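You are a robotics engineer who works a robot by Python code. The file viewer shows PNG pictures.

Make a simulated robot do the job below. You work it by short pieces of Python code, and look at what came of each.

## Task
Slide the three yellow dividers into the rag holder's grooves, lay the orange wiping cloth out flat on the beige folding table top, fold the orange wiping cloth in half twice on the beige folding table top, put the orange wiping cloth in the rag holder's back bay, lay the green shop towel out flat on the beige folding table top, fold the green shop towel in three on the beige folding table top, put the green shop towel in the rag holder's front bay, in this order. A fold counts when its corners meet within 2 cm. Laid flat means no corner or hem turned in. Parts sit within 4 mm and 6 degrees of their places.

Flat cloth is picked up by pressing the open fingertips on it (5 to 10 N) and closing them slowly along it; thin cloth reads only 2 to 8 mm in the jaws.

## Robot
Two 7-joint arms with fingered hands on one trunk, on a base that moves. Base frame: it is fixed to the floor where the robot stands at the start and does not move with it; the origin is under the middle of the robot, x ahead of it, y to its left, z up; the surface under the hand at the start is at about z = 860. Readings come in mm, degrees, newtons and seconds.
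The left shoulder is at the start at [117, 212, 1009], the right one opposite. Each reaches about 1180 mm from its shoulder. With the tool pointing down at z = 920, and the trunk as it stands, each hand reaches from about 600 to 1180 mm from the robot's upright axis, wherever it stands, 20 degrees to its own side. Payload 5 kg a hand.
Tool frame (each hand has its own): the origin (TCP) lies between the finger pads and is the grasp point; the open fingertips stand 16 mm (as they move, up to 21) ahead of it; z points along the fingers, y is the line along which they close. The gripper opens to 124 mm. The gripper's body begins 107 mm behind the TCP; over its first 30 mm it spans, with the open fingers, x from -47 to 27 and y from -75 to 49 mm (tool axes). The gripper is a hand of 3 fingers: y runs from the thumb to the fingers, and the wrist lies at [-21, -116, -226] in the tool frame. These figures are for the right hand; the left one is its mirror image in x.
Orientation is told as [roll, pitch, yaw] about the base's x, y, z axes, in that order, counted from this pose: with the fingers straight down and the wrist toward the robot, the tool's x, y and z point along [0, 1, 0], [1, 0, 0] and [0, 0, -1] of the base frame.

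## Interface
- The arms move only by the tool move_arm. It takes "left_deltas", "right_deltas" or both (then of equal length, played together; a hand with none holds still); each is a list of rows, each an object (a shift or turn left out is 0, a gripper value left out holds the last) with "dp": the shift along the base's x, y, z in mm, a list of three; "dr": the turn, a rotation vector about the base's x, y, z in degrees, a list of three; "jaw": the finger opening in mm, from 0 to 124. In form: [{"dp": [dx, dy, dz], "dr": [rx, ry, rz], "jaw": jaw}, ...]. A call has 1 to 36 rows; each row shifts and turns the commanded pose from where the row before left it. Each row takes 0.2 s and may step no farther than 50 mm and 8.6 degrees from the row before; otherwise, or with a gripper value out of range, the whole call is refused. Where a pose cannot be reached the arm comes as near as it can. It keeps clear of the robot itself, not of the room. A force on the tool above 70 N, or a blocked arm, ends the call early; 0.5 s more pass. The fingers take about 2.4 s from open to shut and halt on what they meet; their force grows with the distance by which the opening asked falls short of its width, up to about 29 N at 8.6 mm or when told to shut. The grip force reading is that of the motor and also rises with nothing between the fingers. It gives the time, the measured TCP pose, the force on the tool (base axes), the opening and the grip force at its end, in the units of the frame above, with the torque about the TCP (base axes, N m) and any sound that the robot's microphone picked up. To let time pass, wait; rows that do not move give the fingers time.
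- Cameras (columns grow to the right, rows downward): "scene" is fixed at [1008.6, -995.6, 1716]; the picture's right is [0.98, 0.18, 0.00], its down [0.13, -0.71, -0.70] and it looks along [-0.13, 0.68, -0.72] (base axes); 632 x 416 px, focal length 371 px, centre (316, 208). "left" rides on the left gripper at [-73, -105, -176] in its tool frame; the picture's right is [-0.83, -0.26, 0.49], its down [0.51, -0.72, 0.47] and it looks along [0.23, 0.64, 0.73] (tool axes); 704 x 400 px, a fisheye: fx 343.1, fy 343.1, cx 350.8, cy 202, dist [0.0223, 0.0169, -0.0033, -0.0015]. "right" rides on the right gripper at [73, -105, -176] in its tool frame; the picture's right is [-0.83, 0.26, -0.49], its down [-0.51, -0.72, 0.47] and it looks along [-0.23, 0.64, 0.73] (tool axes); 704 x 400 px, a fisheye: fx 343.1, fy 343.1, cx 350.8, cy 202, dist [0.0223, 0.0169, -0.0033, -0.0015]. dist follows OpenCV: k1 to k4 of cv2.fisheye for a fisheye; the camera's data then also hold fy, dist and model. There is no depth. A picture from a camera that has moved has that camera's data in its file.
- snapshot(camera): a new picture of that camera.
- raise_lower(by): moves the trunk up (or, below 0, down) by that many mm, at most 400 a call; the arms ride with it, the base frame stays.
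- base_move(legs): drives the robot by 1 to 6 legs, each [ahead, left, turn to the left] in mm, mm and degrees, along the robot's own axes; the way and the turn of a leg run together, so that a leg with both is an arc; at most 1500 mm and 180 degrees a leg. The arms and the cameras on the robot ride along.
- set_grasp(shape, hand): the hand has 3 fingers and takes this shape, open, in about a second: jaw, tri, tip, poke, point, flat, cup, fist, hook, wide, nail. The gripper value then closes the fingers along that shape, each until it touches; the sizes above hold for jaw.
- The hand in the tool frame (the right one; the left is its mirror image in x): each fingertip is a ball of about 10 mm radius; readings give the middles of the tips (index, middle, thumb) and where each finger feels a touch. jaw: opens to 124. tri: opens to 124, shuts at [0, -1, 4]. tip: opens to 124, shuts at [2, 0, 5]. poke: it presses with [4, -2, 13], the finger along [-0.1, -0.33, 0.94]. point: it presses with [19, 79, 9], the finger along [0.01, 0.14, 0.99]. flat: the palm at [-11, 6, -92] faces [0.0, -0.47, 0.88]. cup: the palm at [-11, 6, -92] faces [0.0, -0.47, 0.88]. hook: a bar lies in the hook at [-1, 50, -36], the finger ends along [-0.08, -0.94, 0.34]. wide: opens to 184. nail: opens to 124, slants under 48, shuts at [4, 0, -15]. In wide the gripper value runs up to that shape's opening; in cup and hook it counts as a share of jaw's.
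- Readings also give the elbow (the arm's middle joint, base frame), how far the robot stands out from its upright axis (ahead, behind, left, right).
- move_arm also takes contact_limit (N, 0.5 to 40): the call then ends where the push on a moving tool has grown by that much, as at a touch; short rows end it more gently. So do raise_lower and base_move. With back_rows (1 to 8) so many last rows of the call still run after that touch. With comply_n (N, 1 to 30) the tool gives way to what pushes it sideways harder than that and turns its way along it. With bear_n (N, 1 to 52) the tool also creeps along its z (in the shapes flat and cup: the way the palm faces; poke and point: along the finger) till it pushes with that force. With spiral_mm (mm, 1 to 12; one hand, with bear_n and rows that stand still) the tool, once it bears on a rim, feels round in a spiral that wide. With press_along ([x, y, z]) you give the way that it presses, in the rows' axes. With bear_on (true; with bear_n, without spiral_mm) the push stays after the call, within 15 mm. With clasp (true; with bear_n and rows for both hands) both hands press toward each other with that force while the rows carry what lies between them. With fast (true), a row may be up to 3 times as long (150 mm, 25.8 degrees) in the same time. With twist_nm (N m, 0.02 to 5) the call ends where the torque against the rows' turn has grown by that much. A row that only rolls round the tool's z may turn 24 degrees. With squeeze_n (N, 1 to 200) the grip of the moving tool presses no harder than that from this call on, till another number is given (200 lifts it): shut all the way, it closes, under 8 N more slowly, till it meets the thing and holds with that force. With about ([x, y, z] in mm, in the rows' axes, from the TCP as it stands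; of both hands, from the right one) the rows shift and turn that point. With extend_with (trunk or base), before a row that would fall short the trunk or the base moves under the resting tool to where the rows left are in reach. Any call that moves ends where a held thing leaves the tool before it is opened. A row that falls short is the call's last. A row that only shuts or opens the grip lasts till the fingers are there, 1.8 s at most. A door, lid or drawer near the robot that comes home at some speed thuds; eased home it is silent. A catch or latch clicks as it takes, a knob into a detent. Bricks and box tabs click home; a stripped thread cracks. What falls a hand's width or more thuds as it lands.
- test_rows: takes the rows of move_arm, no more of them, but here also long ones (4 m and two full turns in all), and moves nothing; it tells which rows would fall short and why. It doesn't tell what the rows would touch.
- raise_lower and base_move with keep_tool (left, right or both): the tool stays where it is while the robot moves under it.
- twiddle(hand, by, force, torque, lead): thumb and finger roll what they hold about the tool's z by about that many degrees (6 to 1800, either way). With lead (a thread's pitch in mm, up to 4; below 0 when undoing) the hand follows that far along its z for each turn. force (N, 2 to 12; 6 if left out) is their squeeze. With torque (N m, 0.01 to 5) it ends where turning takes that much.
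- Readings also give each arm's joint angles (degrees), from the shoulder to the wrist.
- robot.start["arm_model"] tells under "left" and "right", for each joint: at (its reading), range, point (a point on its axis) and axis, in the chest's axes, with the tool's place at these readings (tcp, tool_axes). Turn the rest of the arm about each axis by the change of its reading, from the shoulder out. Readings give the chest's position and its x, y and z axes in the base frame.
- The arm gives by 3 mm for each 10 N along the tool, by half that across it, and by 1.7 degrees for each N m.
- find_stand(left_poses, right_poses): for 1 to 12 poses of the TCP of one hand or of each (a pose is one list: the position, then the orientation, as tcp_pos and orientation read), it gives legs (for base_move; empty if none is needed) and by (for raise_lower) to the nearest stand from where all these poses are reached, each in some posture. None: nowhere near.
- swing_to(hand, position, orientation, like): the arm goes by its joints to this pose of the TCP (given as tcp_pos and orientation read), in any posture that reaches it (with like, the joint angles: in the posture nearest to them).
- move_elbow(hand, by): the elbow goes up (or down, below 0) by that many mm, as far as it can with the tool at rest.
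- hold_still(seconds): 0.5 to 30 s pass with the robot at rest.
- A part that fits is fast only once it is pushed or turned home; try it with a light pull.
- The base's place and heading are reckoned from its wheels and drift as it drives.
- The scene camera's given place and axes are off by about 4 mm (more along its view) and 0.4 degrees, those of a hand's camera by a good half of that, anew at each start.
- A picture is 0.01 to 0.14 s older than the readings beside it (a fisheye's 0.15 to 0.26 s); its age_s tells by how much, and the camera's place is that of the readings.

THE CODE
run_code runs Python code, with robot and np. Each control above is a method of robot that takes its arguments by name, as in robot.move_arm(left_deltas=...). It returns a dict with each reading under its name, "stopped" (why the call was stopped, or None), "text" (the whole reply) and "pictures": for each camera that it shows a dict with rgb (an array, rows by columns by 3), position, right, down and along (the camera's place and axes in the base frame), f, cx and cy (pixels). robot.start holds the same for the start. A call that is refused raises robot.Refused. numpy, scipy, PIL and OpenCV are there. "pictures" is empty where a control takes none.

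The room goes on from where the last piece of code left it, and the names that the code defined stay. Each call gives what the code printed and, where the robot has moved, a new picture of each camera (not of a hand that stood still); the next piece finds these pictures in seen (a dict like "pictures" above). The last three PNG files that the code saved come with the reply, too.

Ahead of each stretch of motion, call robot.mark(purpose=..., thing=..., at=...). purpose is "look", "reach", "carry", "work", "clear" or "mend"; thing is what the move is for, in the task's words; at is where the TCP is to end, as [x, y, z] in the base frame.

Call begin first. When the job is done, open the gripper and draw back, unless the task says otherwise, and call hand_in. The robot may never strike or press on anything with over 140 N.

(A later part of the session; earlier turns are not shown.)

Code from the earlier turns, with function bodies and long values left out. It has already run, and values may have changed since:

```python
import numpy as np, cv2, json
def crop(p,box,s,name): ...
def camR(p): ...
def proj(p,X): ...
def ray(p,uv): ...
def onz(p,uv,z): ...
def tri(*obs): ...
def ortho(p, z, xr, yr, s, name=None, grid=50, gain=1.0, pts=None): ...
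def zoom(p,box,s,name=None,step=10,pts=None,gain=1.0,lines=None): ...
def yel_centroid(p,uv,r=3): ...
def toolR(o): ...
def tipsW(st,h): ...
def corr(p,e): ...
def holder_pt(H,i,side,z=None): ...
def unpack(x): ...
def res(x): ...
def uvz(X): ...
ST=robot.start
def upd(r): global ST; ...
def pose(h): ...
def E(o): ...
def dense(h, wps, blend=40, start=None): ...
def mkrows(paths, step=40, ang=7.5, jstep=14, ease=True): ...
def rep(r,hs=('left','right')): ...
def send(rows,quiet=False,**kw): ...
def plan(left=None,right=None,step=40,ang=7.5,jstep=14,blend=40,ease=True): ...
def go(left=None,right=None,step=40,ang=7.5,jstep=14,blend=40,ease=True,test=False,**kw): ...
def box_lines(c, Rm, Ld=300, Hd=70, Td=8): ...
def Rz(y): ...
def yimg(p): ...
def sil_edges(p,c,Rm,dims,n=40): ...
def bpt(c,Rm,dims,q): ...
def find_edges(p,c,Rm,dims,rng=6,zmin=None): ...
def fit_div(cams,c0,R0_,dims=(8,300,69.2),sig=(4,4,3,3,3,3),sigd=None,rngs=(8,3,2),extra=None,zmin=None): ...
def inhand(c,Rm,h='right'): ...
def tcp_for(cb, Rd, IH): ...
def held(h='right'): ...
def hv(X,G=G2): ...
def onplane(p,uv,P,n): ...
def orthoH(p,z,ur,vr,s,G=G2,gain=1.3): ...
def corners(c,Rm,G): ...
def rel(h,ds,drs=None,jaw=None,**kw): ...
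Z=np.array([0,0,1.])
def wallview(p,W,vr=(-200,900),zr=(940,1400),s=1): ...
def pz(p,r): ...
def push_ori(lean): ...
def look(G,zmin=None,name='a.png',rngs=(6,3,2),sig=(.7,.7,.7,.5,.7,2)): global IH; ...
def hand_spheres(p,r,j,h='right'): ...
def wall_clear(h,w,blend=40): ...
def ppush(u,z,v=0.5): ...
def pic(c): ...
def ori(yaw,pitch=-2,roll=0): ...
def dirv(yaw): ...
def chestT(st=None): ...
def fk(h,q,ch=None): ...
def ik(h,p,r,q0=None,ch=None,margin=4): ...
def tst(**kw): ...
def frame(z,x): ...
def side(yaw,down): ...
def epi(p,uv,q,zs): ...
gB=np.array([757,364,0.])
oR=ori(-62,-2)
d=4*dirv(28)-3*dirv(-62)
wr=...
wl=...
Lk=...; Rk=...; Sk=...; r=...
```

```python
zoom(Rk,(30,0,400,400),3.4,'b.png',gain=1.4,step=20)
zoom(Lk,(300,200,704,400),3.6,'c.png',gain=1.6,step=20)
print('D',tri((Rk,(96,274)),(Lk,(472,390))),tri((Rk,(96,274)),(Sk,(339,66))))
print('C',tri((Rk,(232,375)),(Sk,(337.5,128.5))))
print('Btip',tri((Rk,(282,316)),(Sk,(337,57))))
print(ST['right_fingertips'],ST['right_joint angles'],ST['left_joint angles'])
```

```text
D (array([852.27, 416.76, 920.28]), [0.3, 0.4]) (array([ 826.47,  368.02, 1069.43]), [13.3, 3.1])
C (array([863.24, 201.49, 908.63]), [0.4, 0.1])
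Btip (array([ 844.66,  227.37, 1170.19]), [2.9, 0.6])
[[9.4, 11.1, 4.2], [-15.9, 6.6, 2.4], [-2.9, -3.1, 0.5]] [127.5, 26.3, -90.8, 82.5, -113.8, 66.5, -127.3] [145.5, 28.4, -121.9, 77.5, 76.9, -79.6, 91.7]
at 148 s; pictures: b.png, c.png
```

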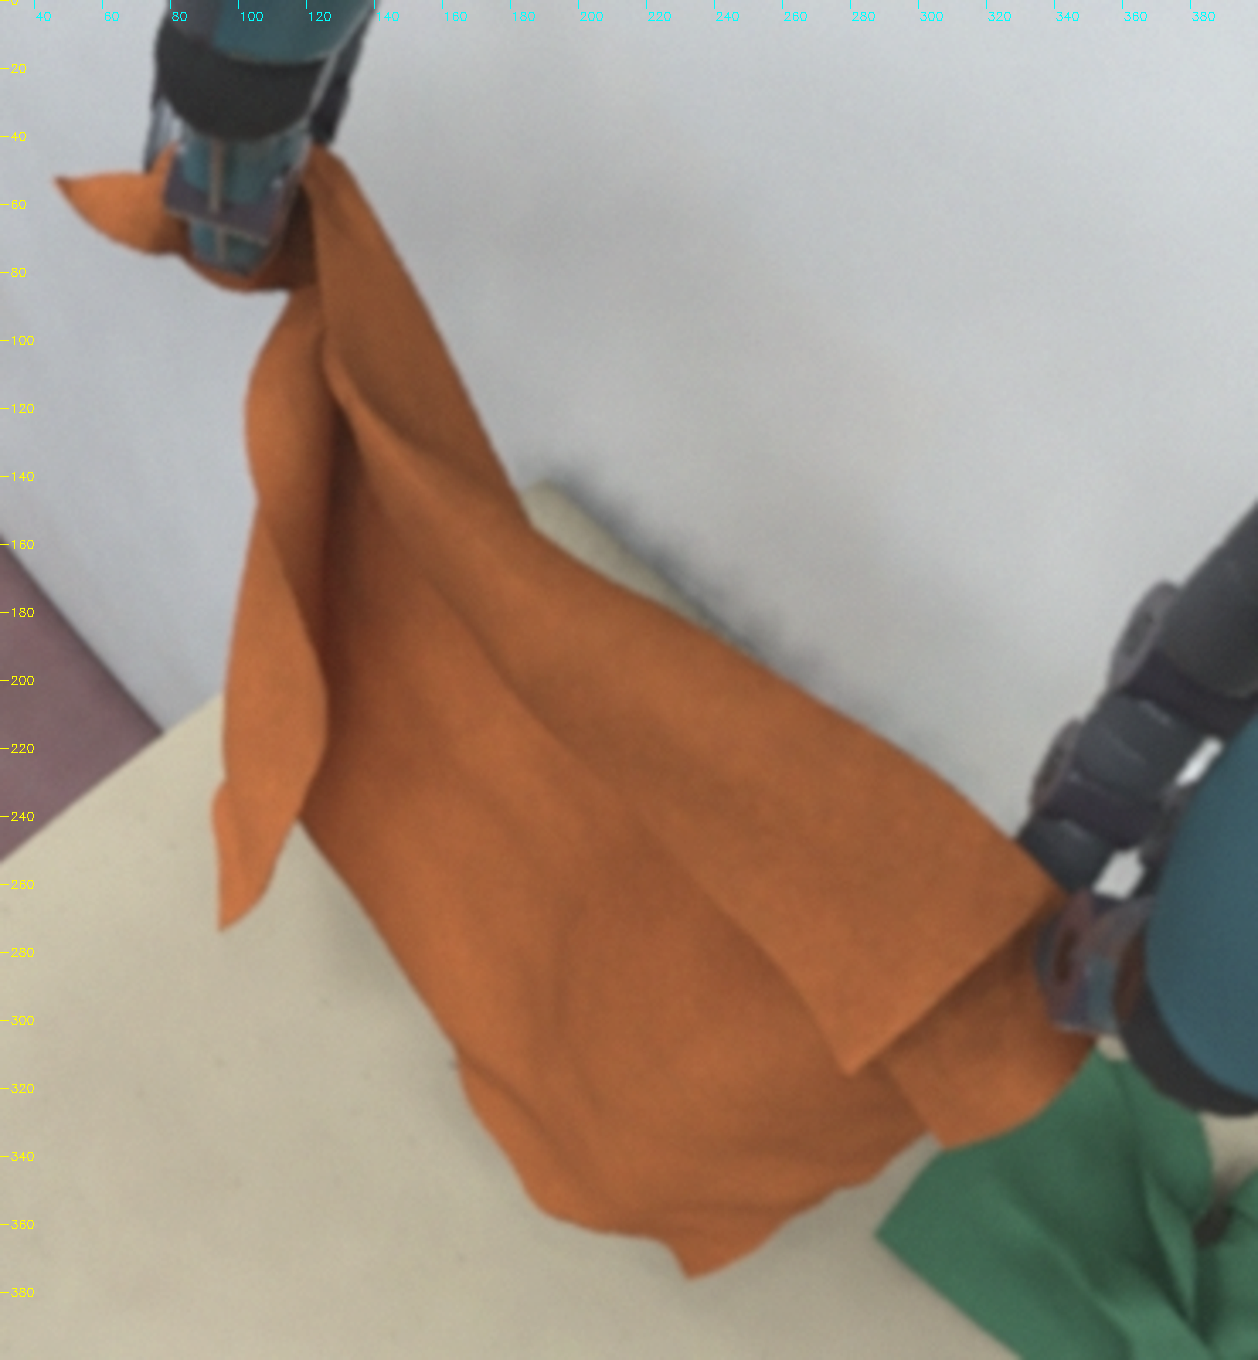

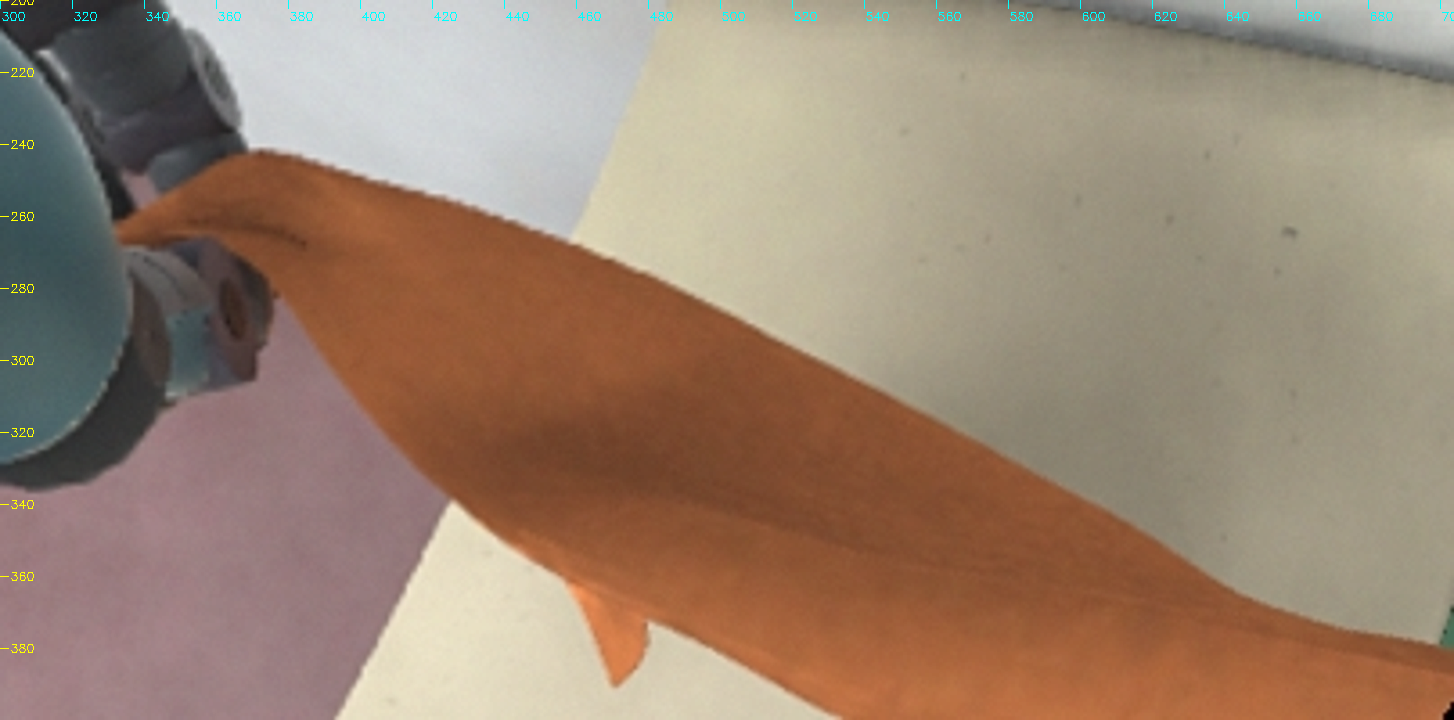

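```python
wl=[([882,478,1202],ori(5,-8,5),0)]
r=go(left=wl,step=8,ang=5)
robot.hold_still(seconds=0.6)
Lk=pic('left'); Rk=pic('right'); Sk=pic('scene')
zoom(Rk,(0,0,400,400),3.2,'b.png',gain=1.4,step=20)
zoom(Sk,(290,0,420,170),6,'a.png',gain=1.5)
print(ST['right_width'],ST['right_force'])
```

```text
left [881.4, 477.6, 1201.5] [5.4, -7.9, 4.7] F [0.1, -1.7, 0.1] T [0.0, 0.0, -0.01] w 9.6 g 16.6
  | left joints allow a turn about the tool's z of: [120.0, -130.0]
3.4 [-0.1, 2.0, 0.4]
at 153 s; pictures: scene, left, b.png, a.png
```

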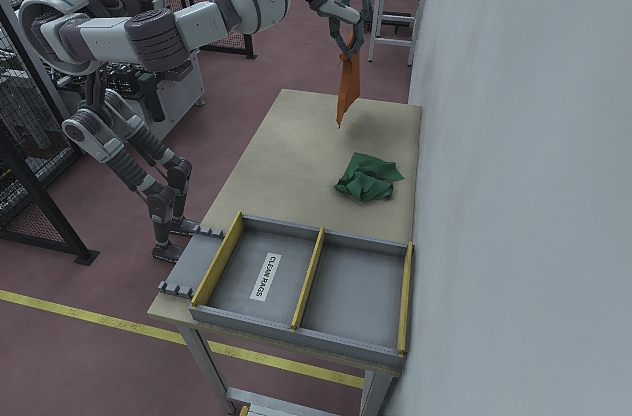

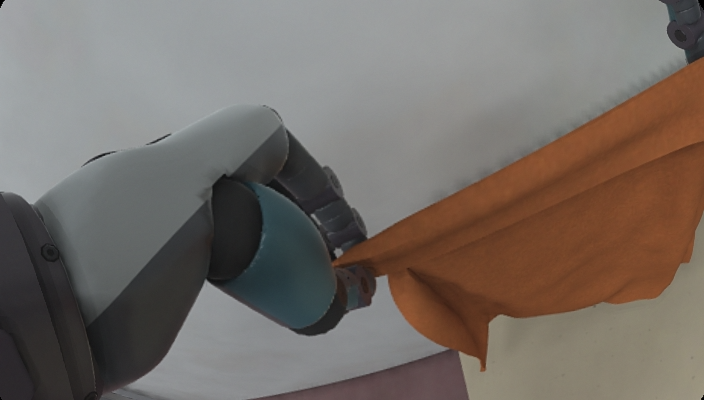

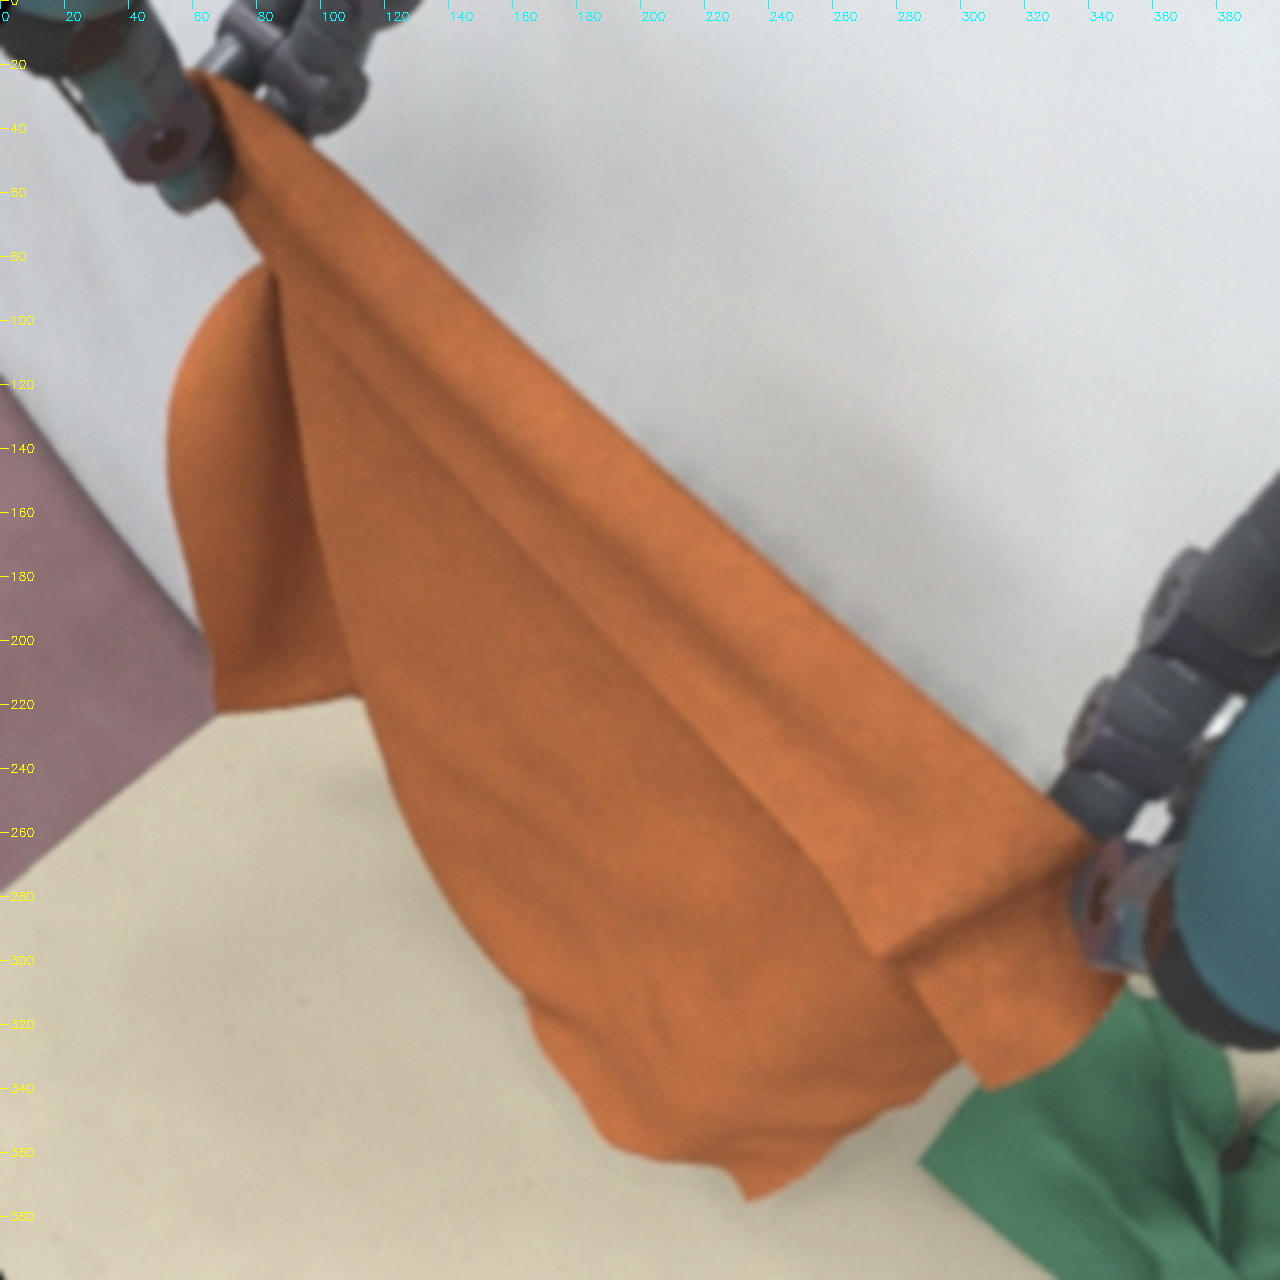

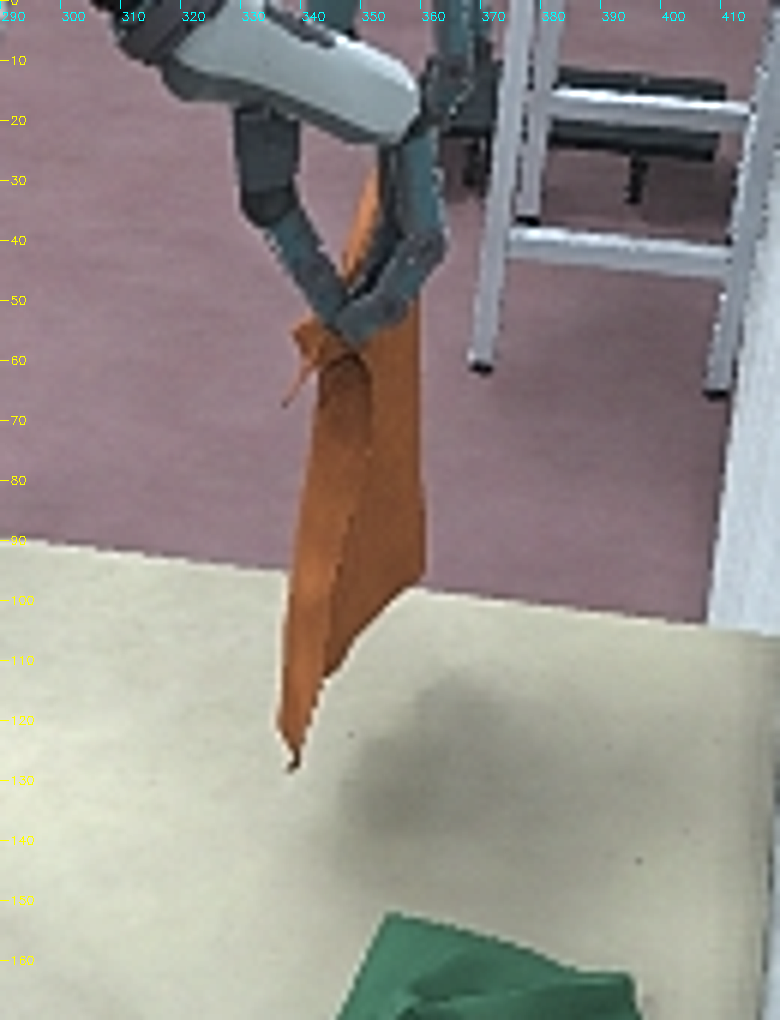

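```python
ps=pic('scene'); pl=pic('left'); pr=pic('right')
from PIL import Image
Image.fromarray(ps['rgb']).resize((1264,832),Image.LANCZOS).save('s.png')
Image.fromarray(pl['rgb']).save('l.png'); Image.fromarray(pr['rgb']).save('r.png')
```

```text
at 155 s; pictures: s.png, l.png, r.png
```

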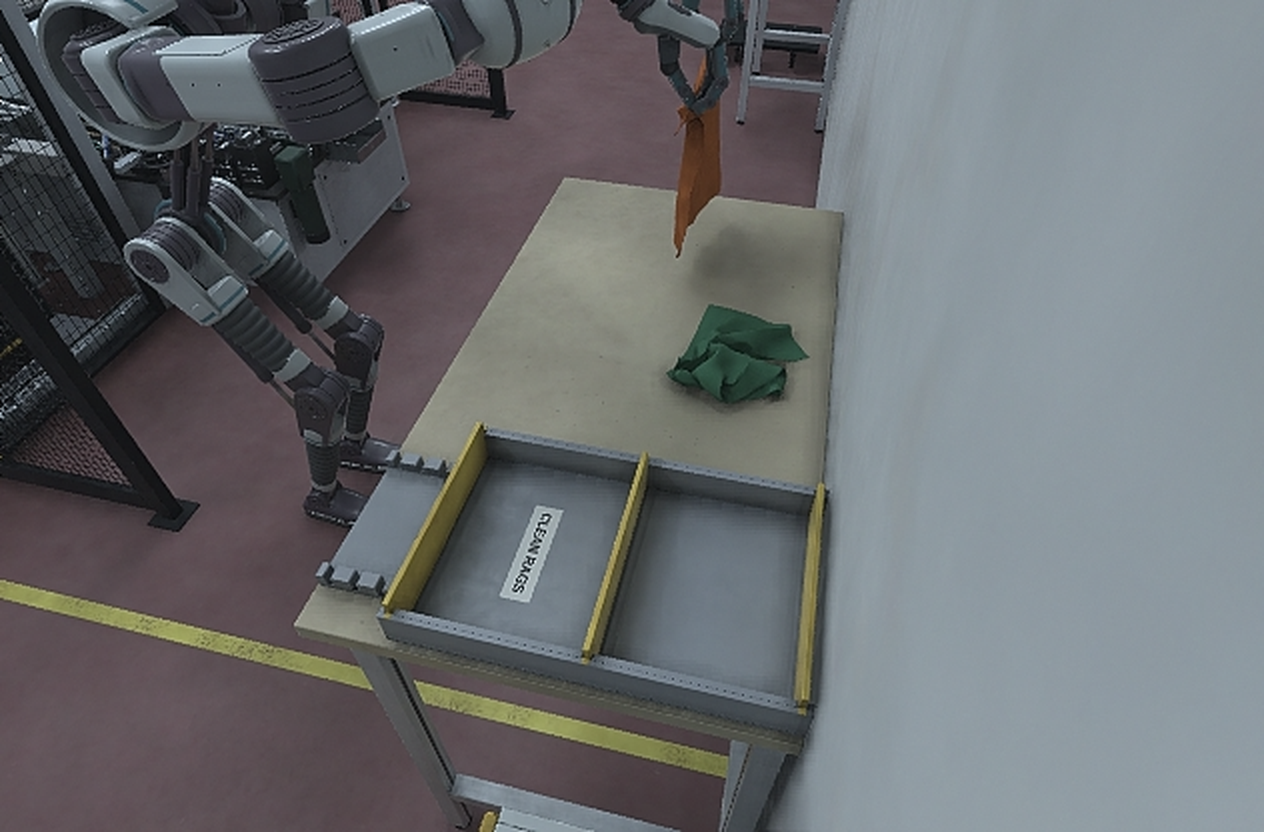

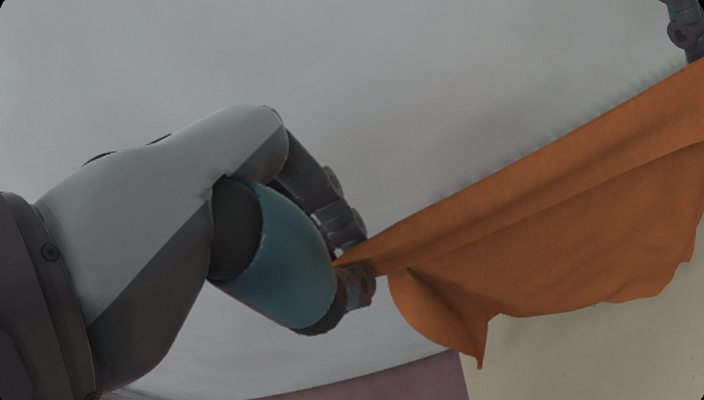

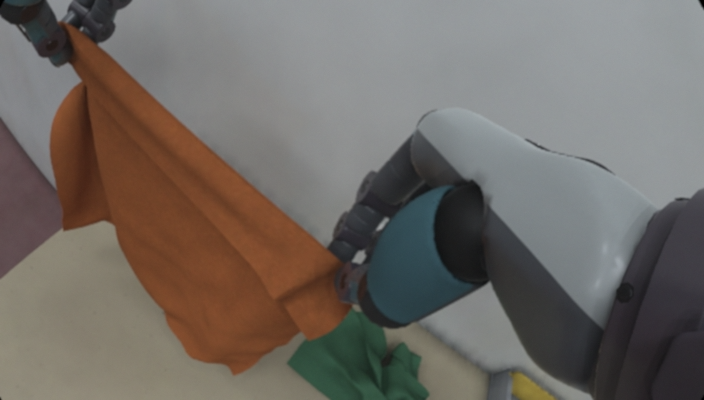

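```python
print(pose('left'),pose('right'))
xz=[(1000,1178,-6),(962,1140,-5),(800,1020,0),(690,946,4),(660,926,5)]
WL=[([x,459,z],ori(3,p),None) for x,z,p in xz]
WR=[([x,196,z],ori(6,p),None) for x,z,p in xz]
r=tst(left=WL,right=WR,step=30,blend=40)
print(r['text'][:800])
```

```text
(array([ 881.4,  477.6, 1201.5]), Rotation.from_matrix(array([[ 0.99, -0.09, -0.13],
                            [ 0.08,  0.99, -0.11],
                            [ 0.14,  0.09,  0.99]]))) (array([ 879.5,  209.8, 1201.1]), Rotation.from_matrix(array([[ 0.98, -0.17, -0.13],
                            [ 0.17,  0.99, -0.02],
                            [ 0.13, -0.  ,  0.99]])))
19 rows: every row is in reach
every row is in reach
left fingertips at the last pose, as now bent (base frame): [[671.0, 452.0, 922.0], [668.0, 476.0, 924.0], [652.0, 458.0, 926.0]]
right fingertips at the last pose, as now bent (base frame): [[670.0, 206.0, 921.0], [669.0, 181.0, 924.0], [657.0, 193.0, 927.0]]
at 155 s; pictures: scene
```

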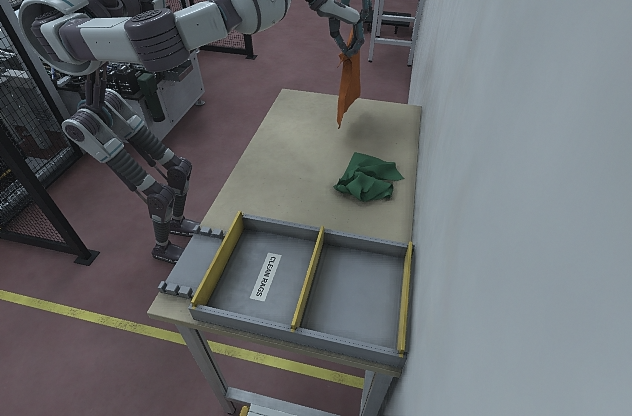

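```python
robot.mark(purpose='work',thing='orange wiping cloth',at=[660,459,926])
r=go(left=WL,right=WR,step=30,blend=40)
ps=pic('scene'); pl=pic('left'); pr=pic('right')
ortho(ps,863,(520,1200),(-150,560),1.3,'o.png',gain=1.3)
```

```text
left [661.5, 460.5, 927.1] [-0.1, 5.2, 3.3] F [0.4, -0.9, 0.3] T [0.02, -0.03, 0.03] w 9.9 g 15.2
right [659.5, 194.9, 927.6] [-0.5, 5.0, 6.3] F [0.4, 0.3, -0.3] T [0.02, 0.0, 0.01] w 3.0 g 15.9
  | left joints allow a turn about the tool's z of: [220.0, -130.0] / right joints allow a turn about the tool's z of: [300.0, -50.0]
at 160 s; pictures: scene, right, left, o.png
```

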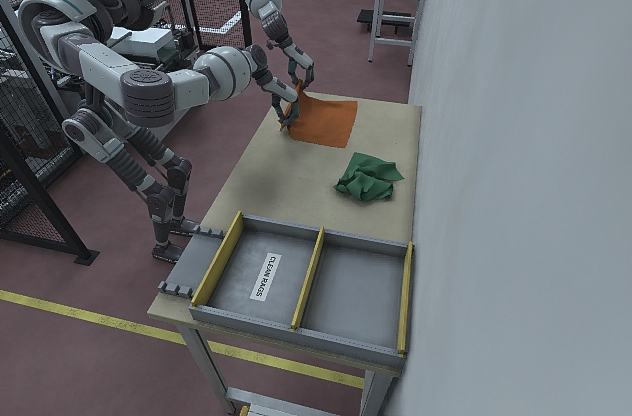

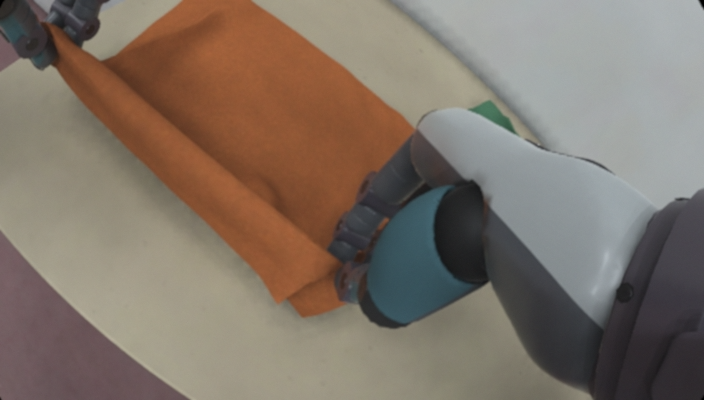

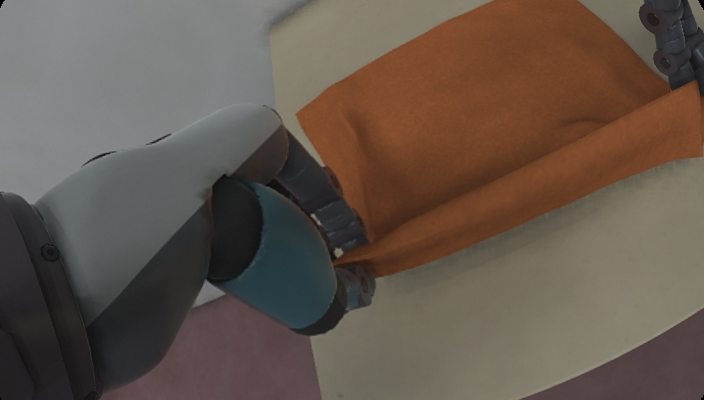

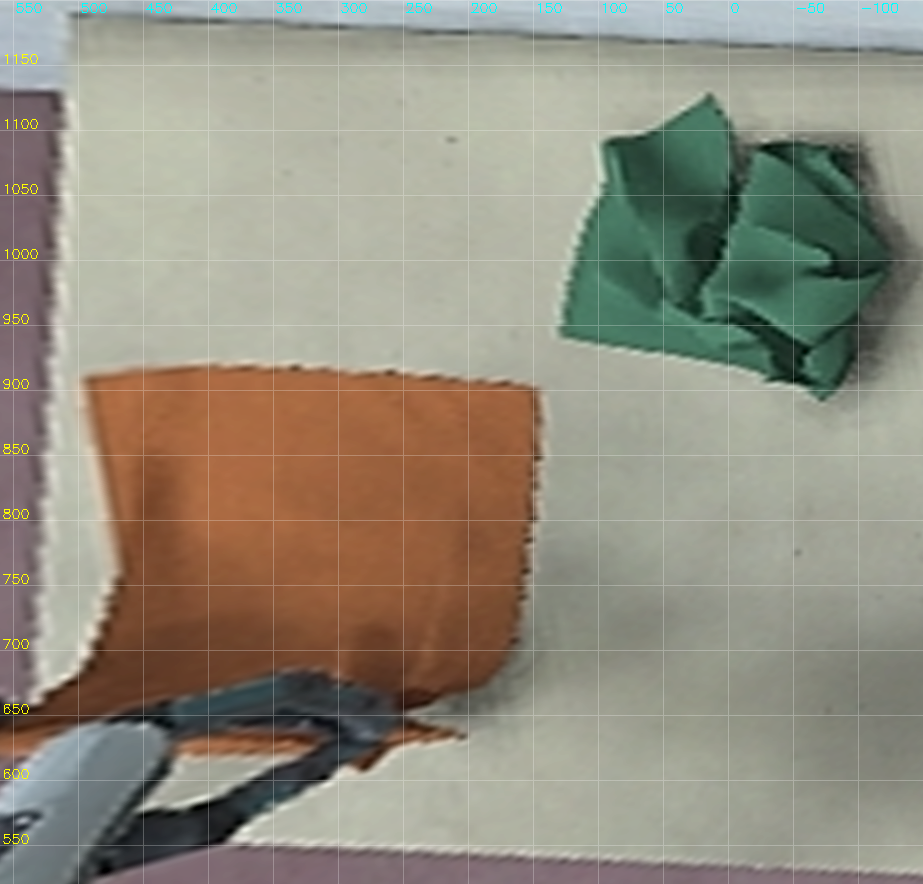

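```python
zoom(ps,(260,60,370,160),9,'z.png',gain=1.5)
zoom(pr,(220,180,420,340),5,'z2.png',gain=1.4,step=20)
zoom(pl,(560,20,704,200),5,'z3.png',gain=1.4,step=20)
print(tri((pr,(304,317)),(ps,(280,131))))
```

```text
(array([636.64, 192.29, 873.47]), [2.9, 0.6])
at 160 s; pictures: z.png, z2.png, z3.png
```

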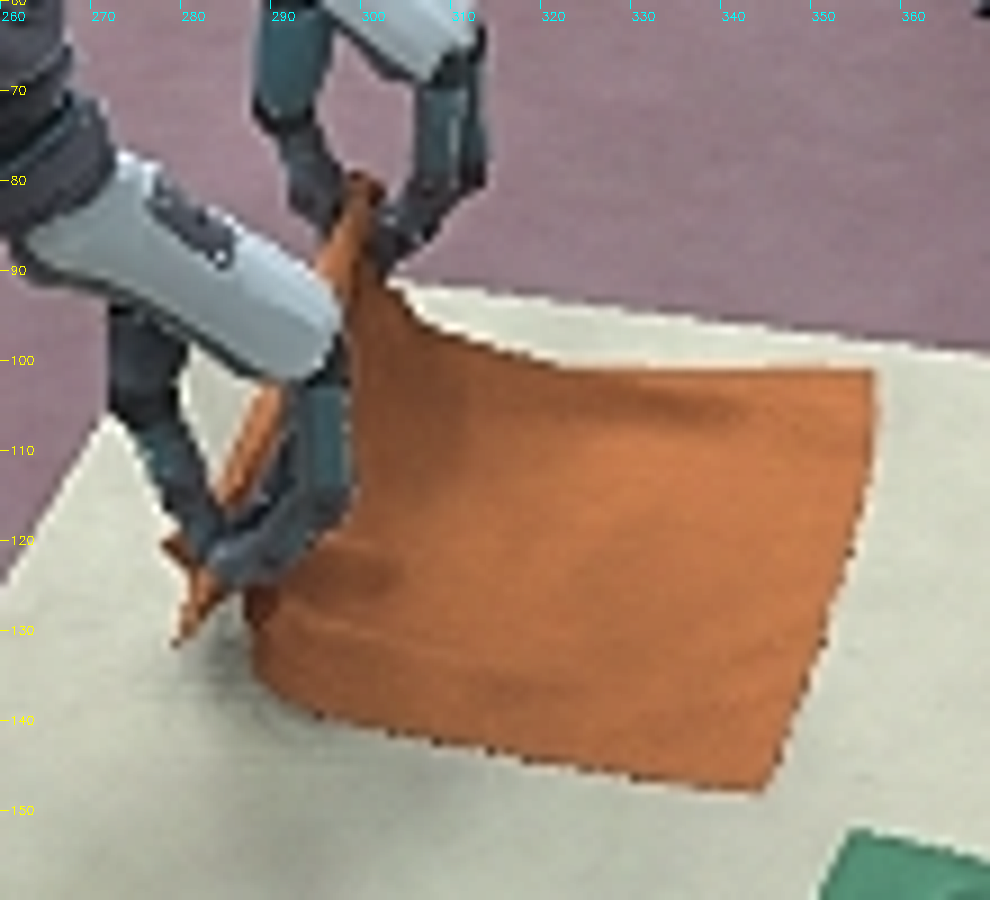

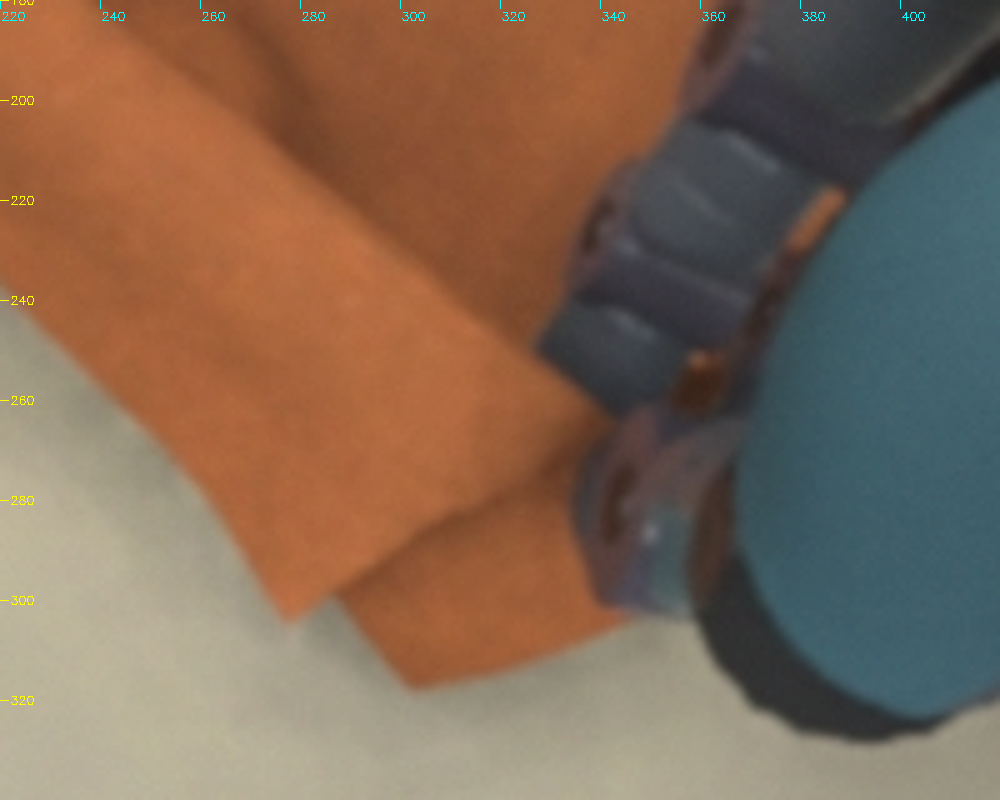

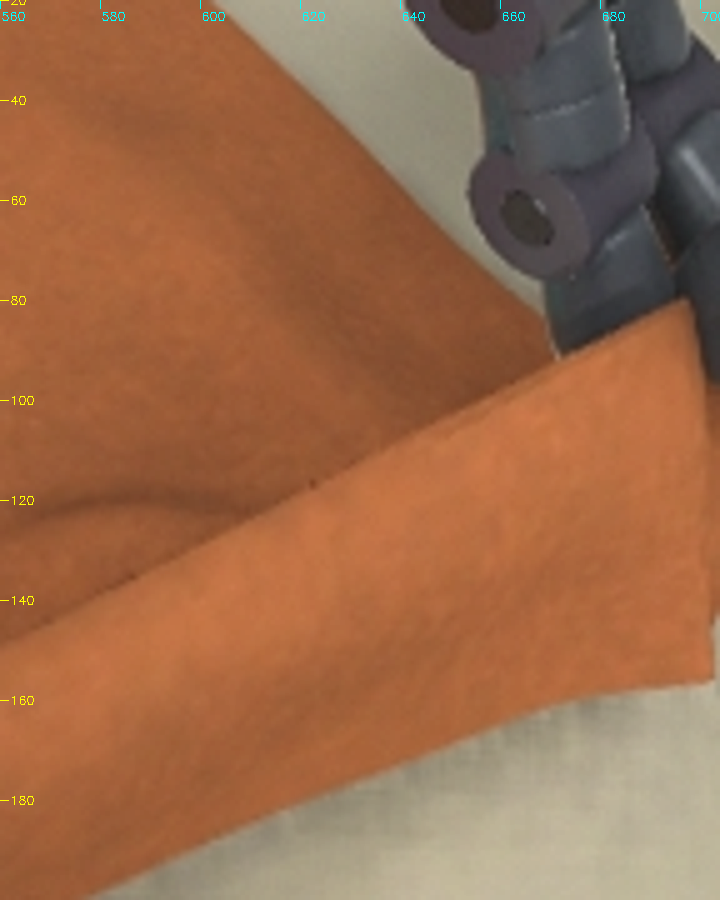

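```python
xz=[(664,912,16),(672,886,18)]
WL=[([x,460,z],ori(3,p),None) for x,z,p in xz]
WR=[([x,195,z],ori(6,p),None) for x,z,p in xz]
r=tst(left=WL,right=WR,step=12,blend=10)
print(r['text'])
if 'every row' in r['text']:
    robot.mark(purpose='work',thing='orange wiping cloth',at=[672,460,886])
    r=go(left=WL,right=WR,step=12,blend=10)
    ps=pic('scene'); pl=pic('left'); pr=pic('right')
    zoom(ps,(260,70,370,160),9,'z.png',gain=1.5)
```

```text
6 rows: every row is in reach
every row is in reach
left fingertips at the last pose, as now bent (base frame): [[680.0, 451.0, 878.0], [677.0, 475.0, 881.0], [662.0, 457.0, 887.0]]
right fingertips at the last pose, as now bent (base frame): [[680.0, 206.0, 877.0], [680.0, 181.0, 881.0], [671.0, 193.0, 886.0]]
left [671.2, 458.6, 885.3] [-0.1, 17.4, 2.9] F [0.1, -0.6, 0.8] T [-0.03, 0.01, 0.01] w 9.9 g 15.6
right [672.6, 195.6, 884.9] [0.0, 18.1, 5.9] F [-0.9, -0.3, 0.6] T [0.06, -0.01, 0.0] w 3.0 g 16.1
  | left joints allow a turn about the tool's z of: [200.0, -140.0] / right joints allow a turn about the tool's z of: [310.0, -40.0]
at 165 s; pictures: scene, right, left, z.png
```

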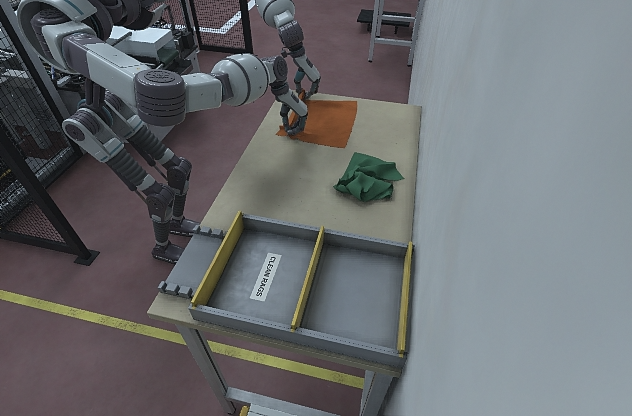

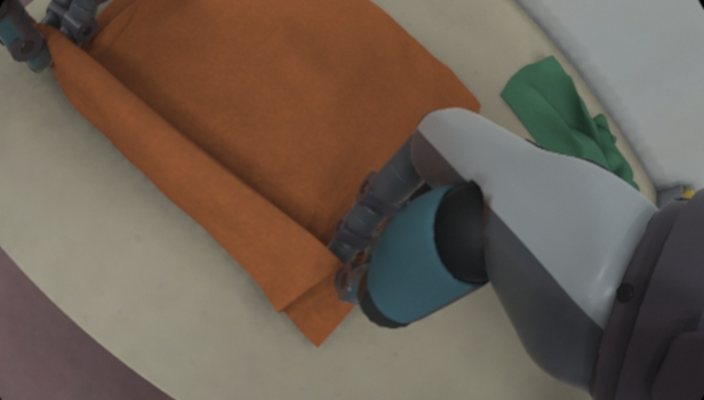

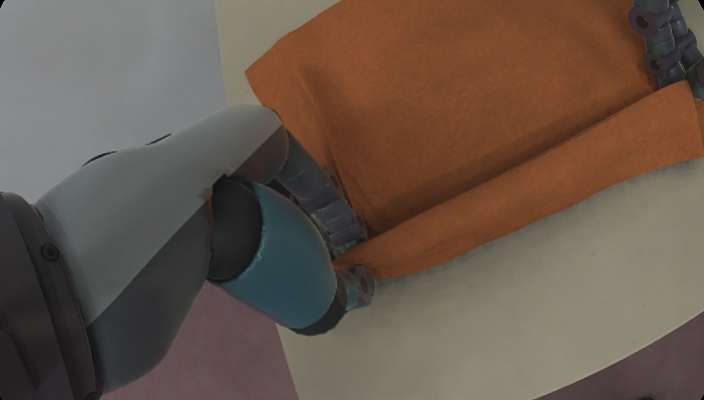

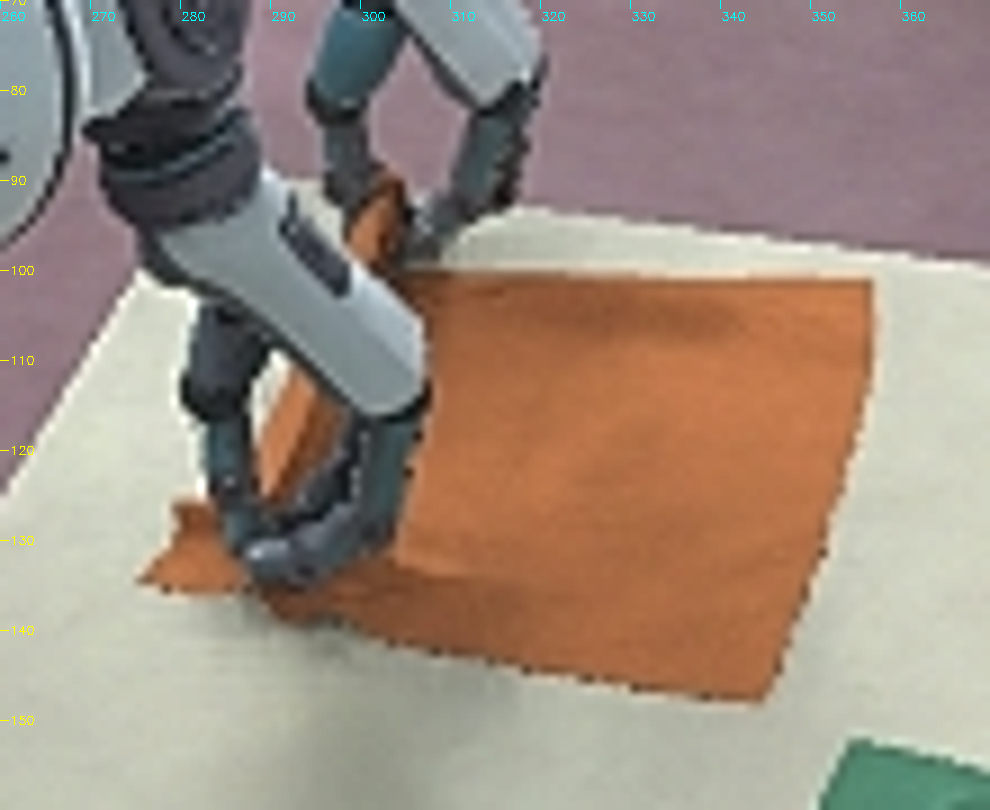

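```python
WL=[([636,462,883],ori(3,6),None)]
WR=[([636,194,883],ori(6,6),None)]
robot.mark(purpose='work',thing='orange wiping cloth',at=[636,462,883])
r=go(left=WL,right=WR,step=12,blend=10)
ps=pic('scene'); pl=pic('left'); pr=pic('right')
zoom(ps,(255,70,370,160),9,'z.png',gain=1.5)
```

```text
left [635.4, 460.3, 883.3] [0.3, 6.4, 3.0] F [-0.9, -0.4, 0.0] T [0.02, -0.02, 0.02] w 9.9 g 16.5
right [636.4, 194.2, 883.7] [0.4, 5.7, 6.3] F [-0.4, 1.8, 1.4] T [0.01, -0.01, -0.03] w 2.5 g 16.5
  | left joints allow a turn about the tool's z of: [220.0, -110.0] / right joints allow a turn about the tool's z of: [290.0, -50.0]
at 167 s; pictures: scene, right, left, z.png
```

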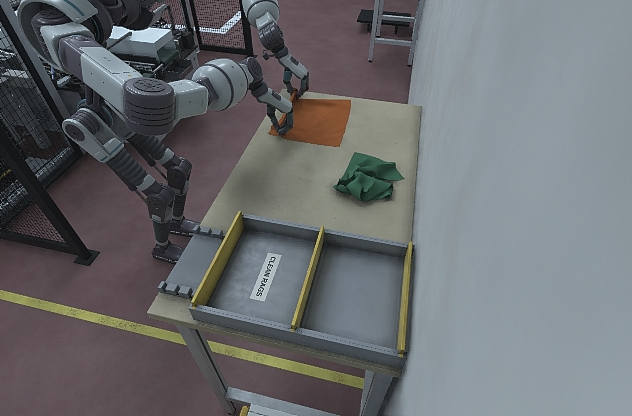

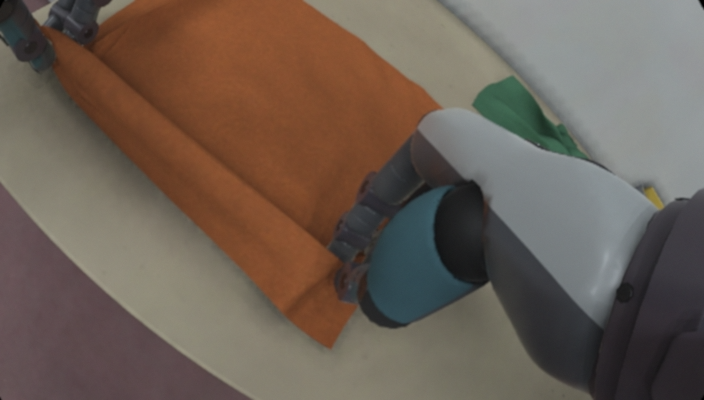

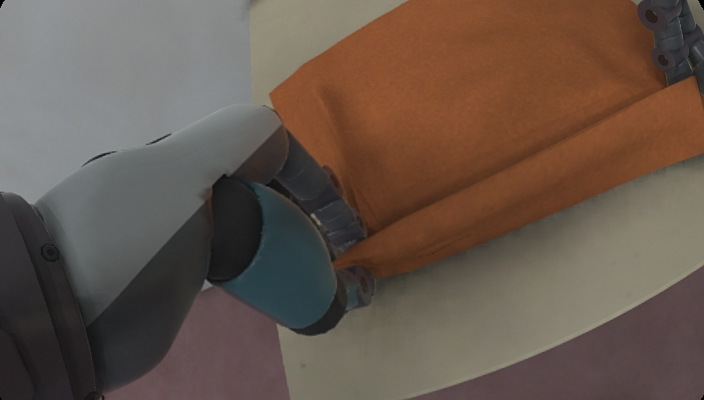

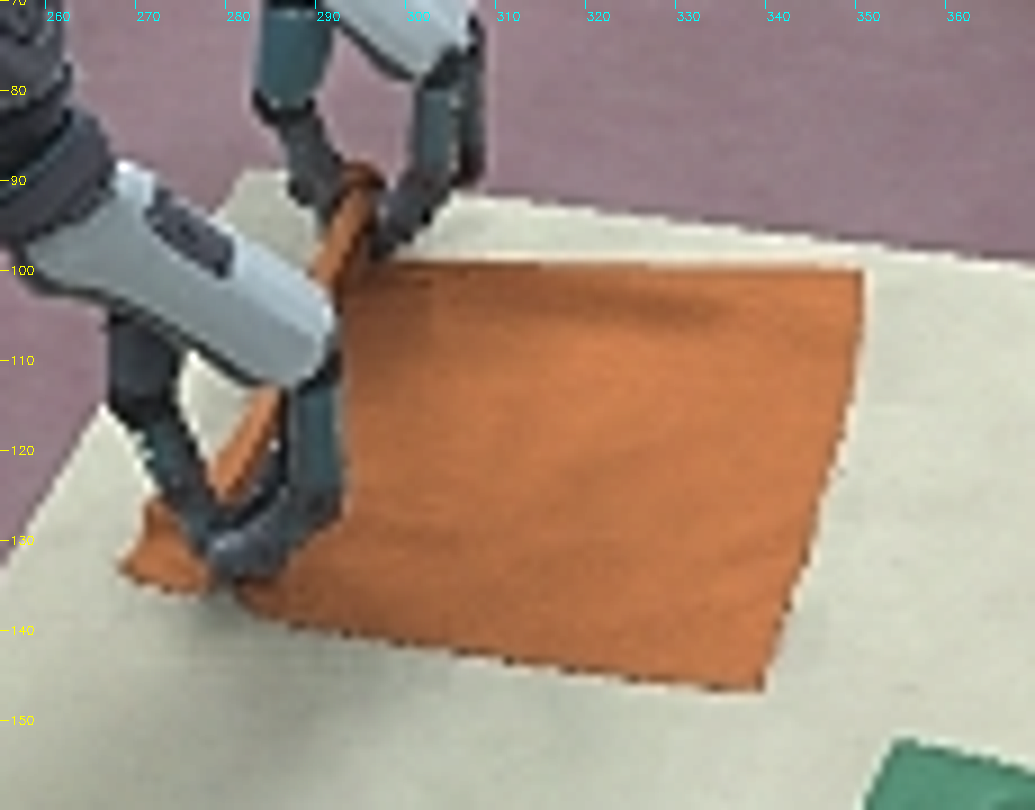

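```python
robot.mark(purpose='clear',thing='orange wiping cloth',at=[640,462,1000])
rowsL=[{'jaw':20},{'jaw':34},{'jaw':46,'dp':[0,0,2]},{'jaw':52,'dp':[0,0,6]},{'dp':[0,0,15]},{'dp':[1,0,28]},{'dp':[2,0,32],'dr':[0,-3,0]},{'dp':[1,0,24],'dr':[0,-3,0]},{'dp':[0,0,10],'dr':[0,-2,0]}]
r=send({'left_deltas':rowsL,'right_deltas':[dict(x) for x in rowsL]})
ps=pic('scene'); pl=pic('left'); pr=pic('right')
ortho(ps,863,(500,1000),(80,580),1.8,'o.png',gain=1.3)
```

```text
left [636.0, 462.9, 998.8] [-0.3, -1.7, 2.9] F [-0.9, 0.7, 0.4] T [0.0, -0.01, 0.01] w 48.5 g 0.1
right [638.2, 194.2, 999.3] [-0.7, -2.0, 6.1] F [0.4, 0.0, -0.2] T [0.01, 0.01, 0.0] w 51.7 g 0.0
  | left joints allow a turn about the tool's z of: [230.0, -100.0] / right joints allow a turn about the tool's z of: [290.0, -50.0]
at 170 s; pictures: scene, right, left, o.png
```

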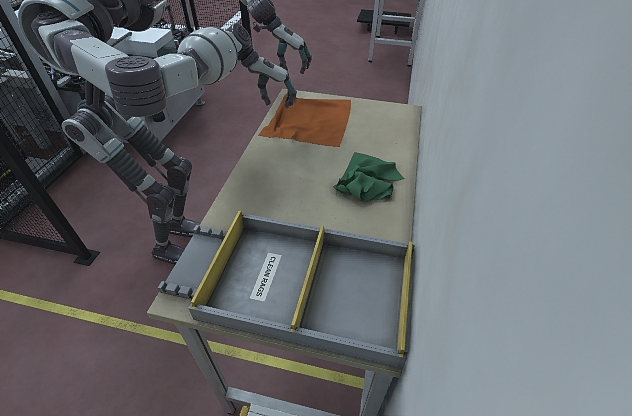

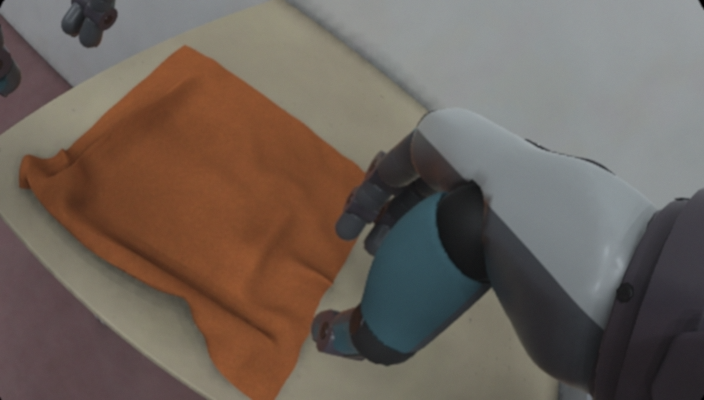

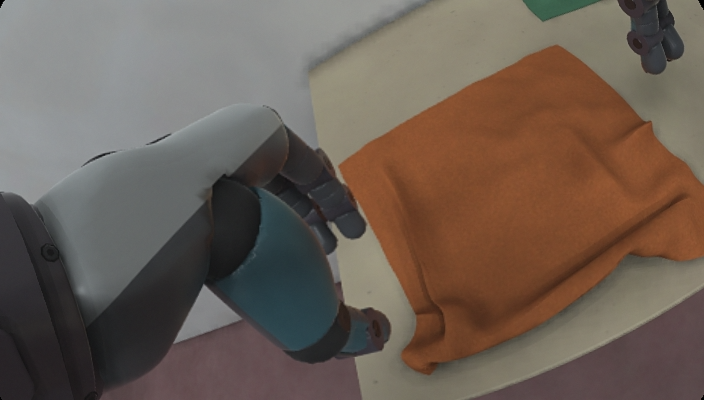

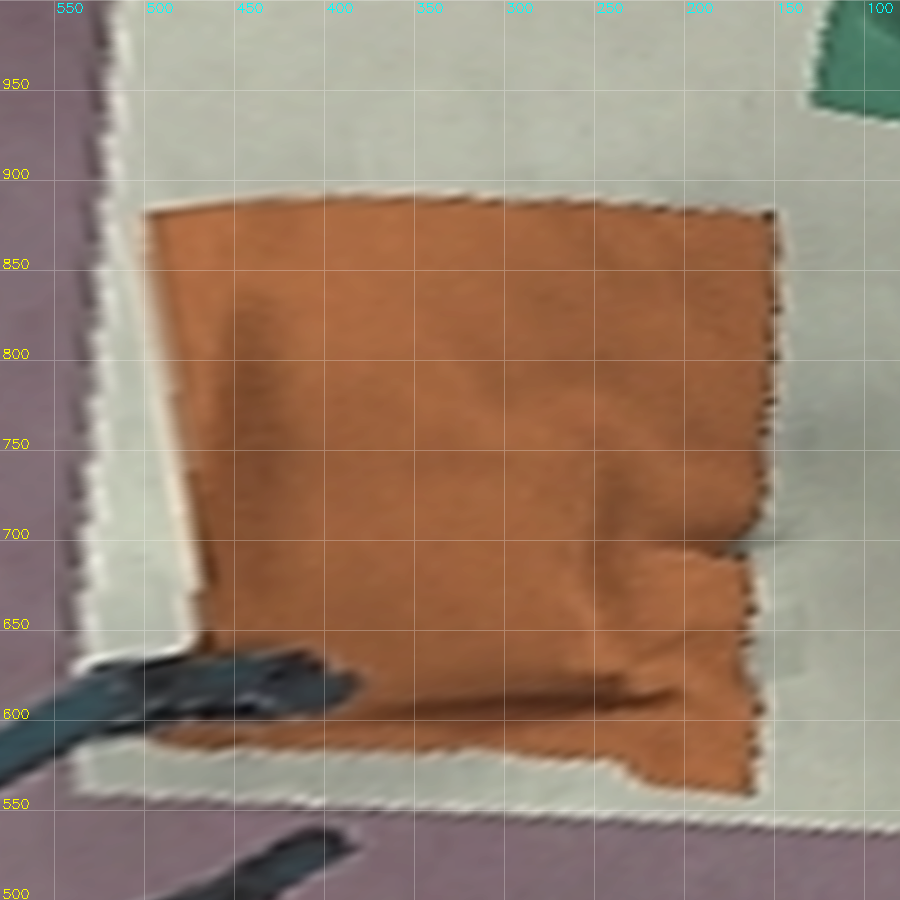

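```python
zoom(pl,(380,250,540,390),6,'z.png',gain=1.9,step=20)
zoom(pr,(0,120,200,320),5,'z2.png',gain=1.7,step=20)
ortho(pl,866,(520,920),(130,560),2.2,'o.png',gain=1.7)
```

```text
at 170 s; pictures: z.png, z2.png, o.png
```

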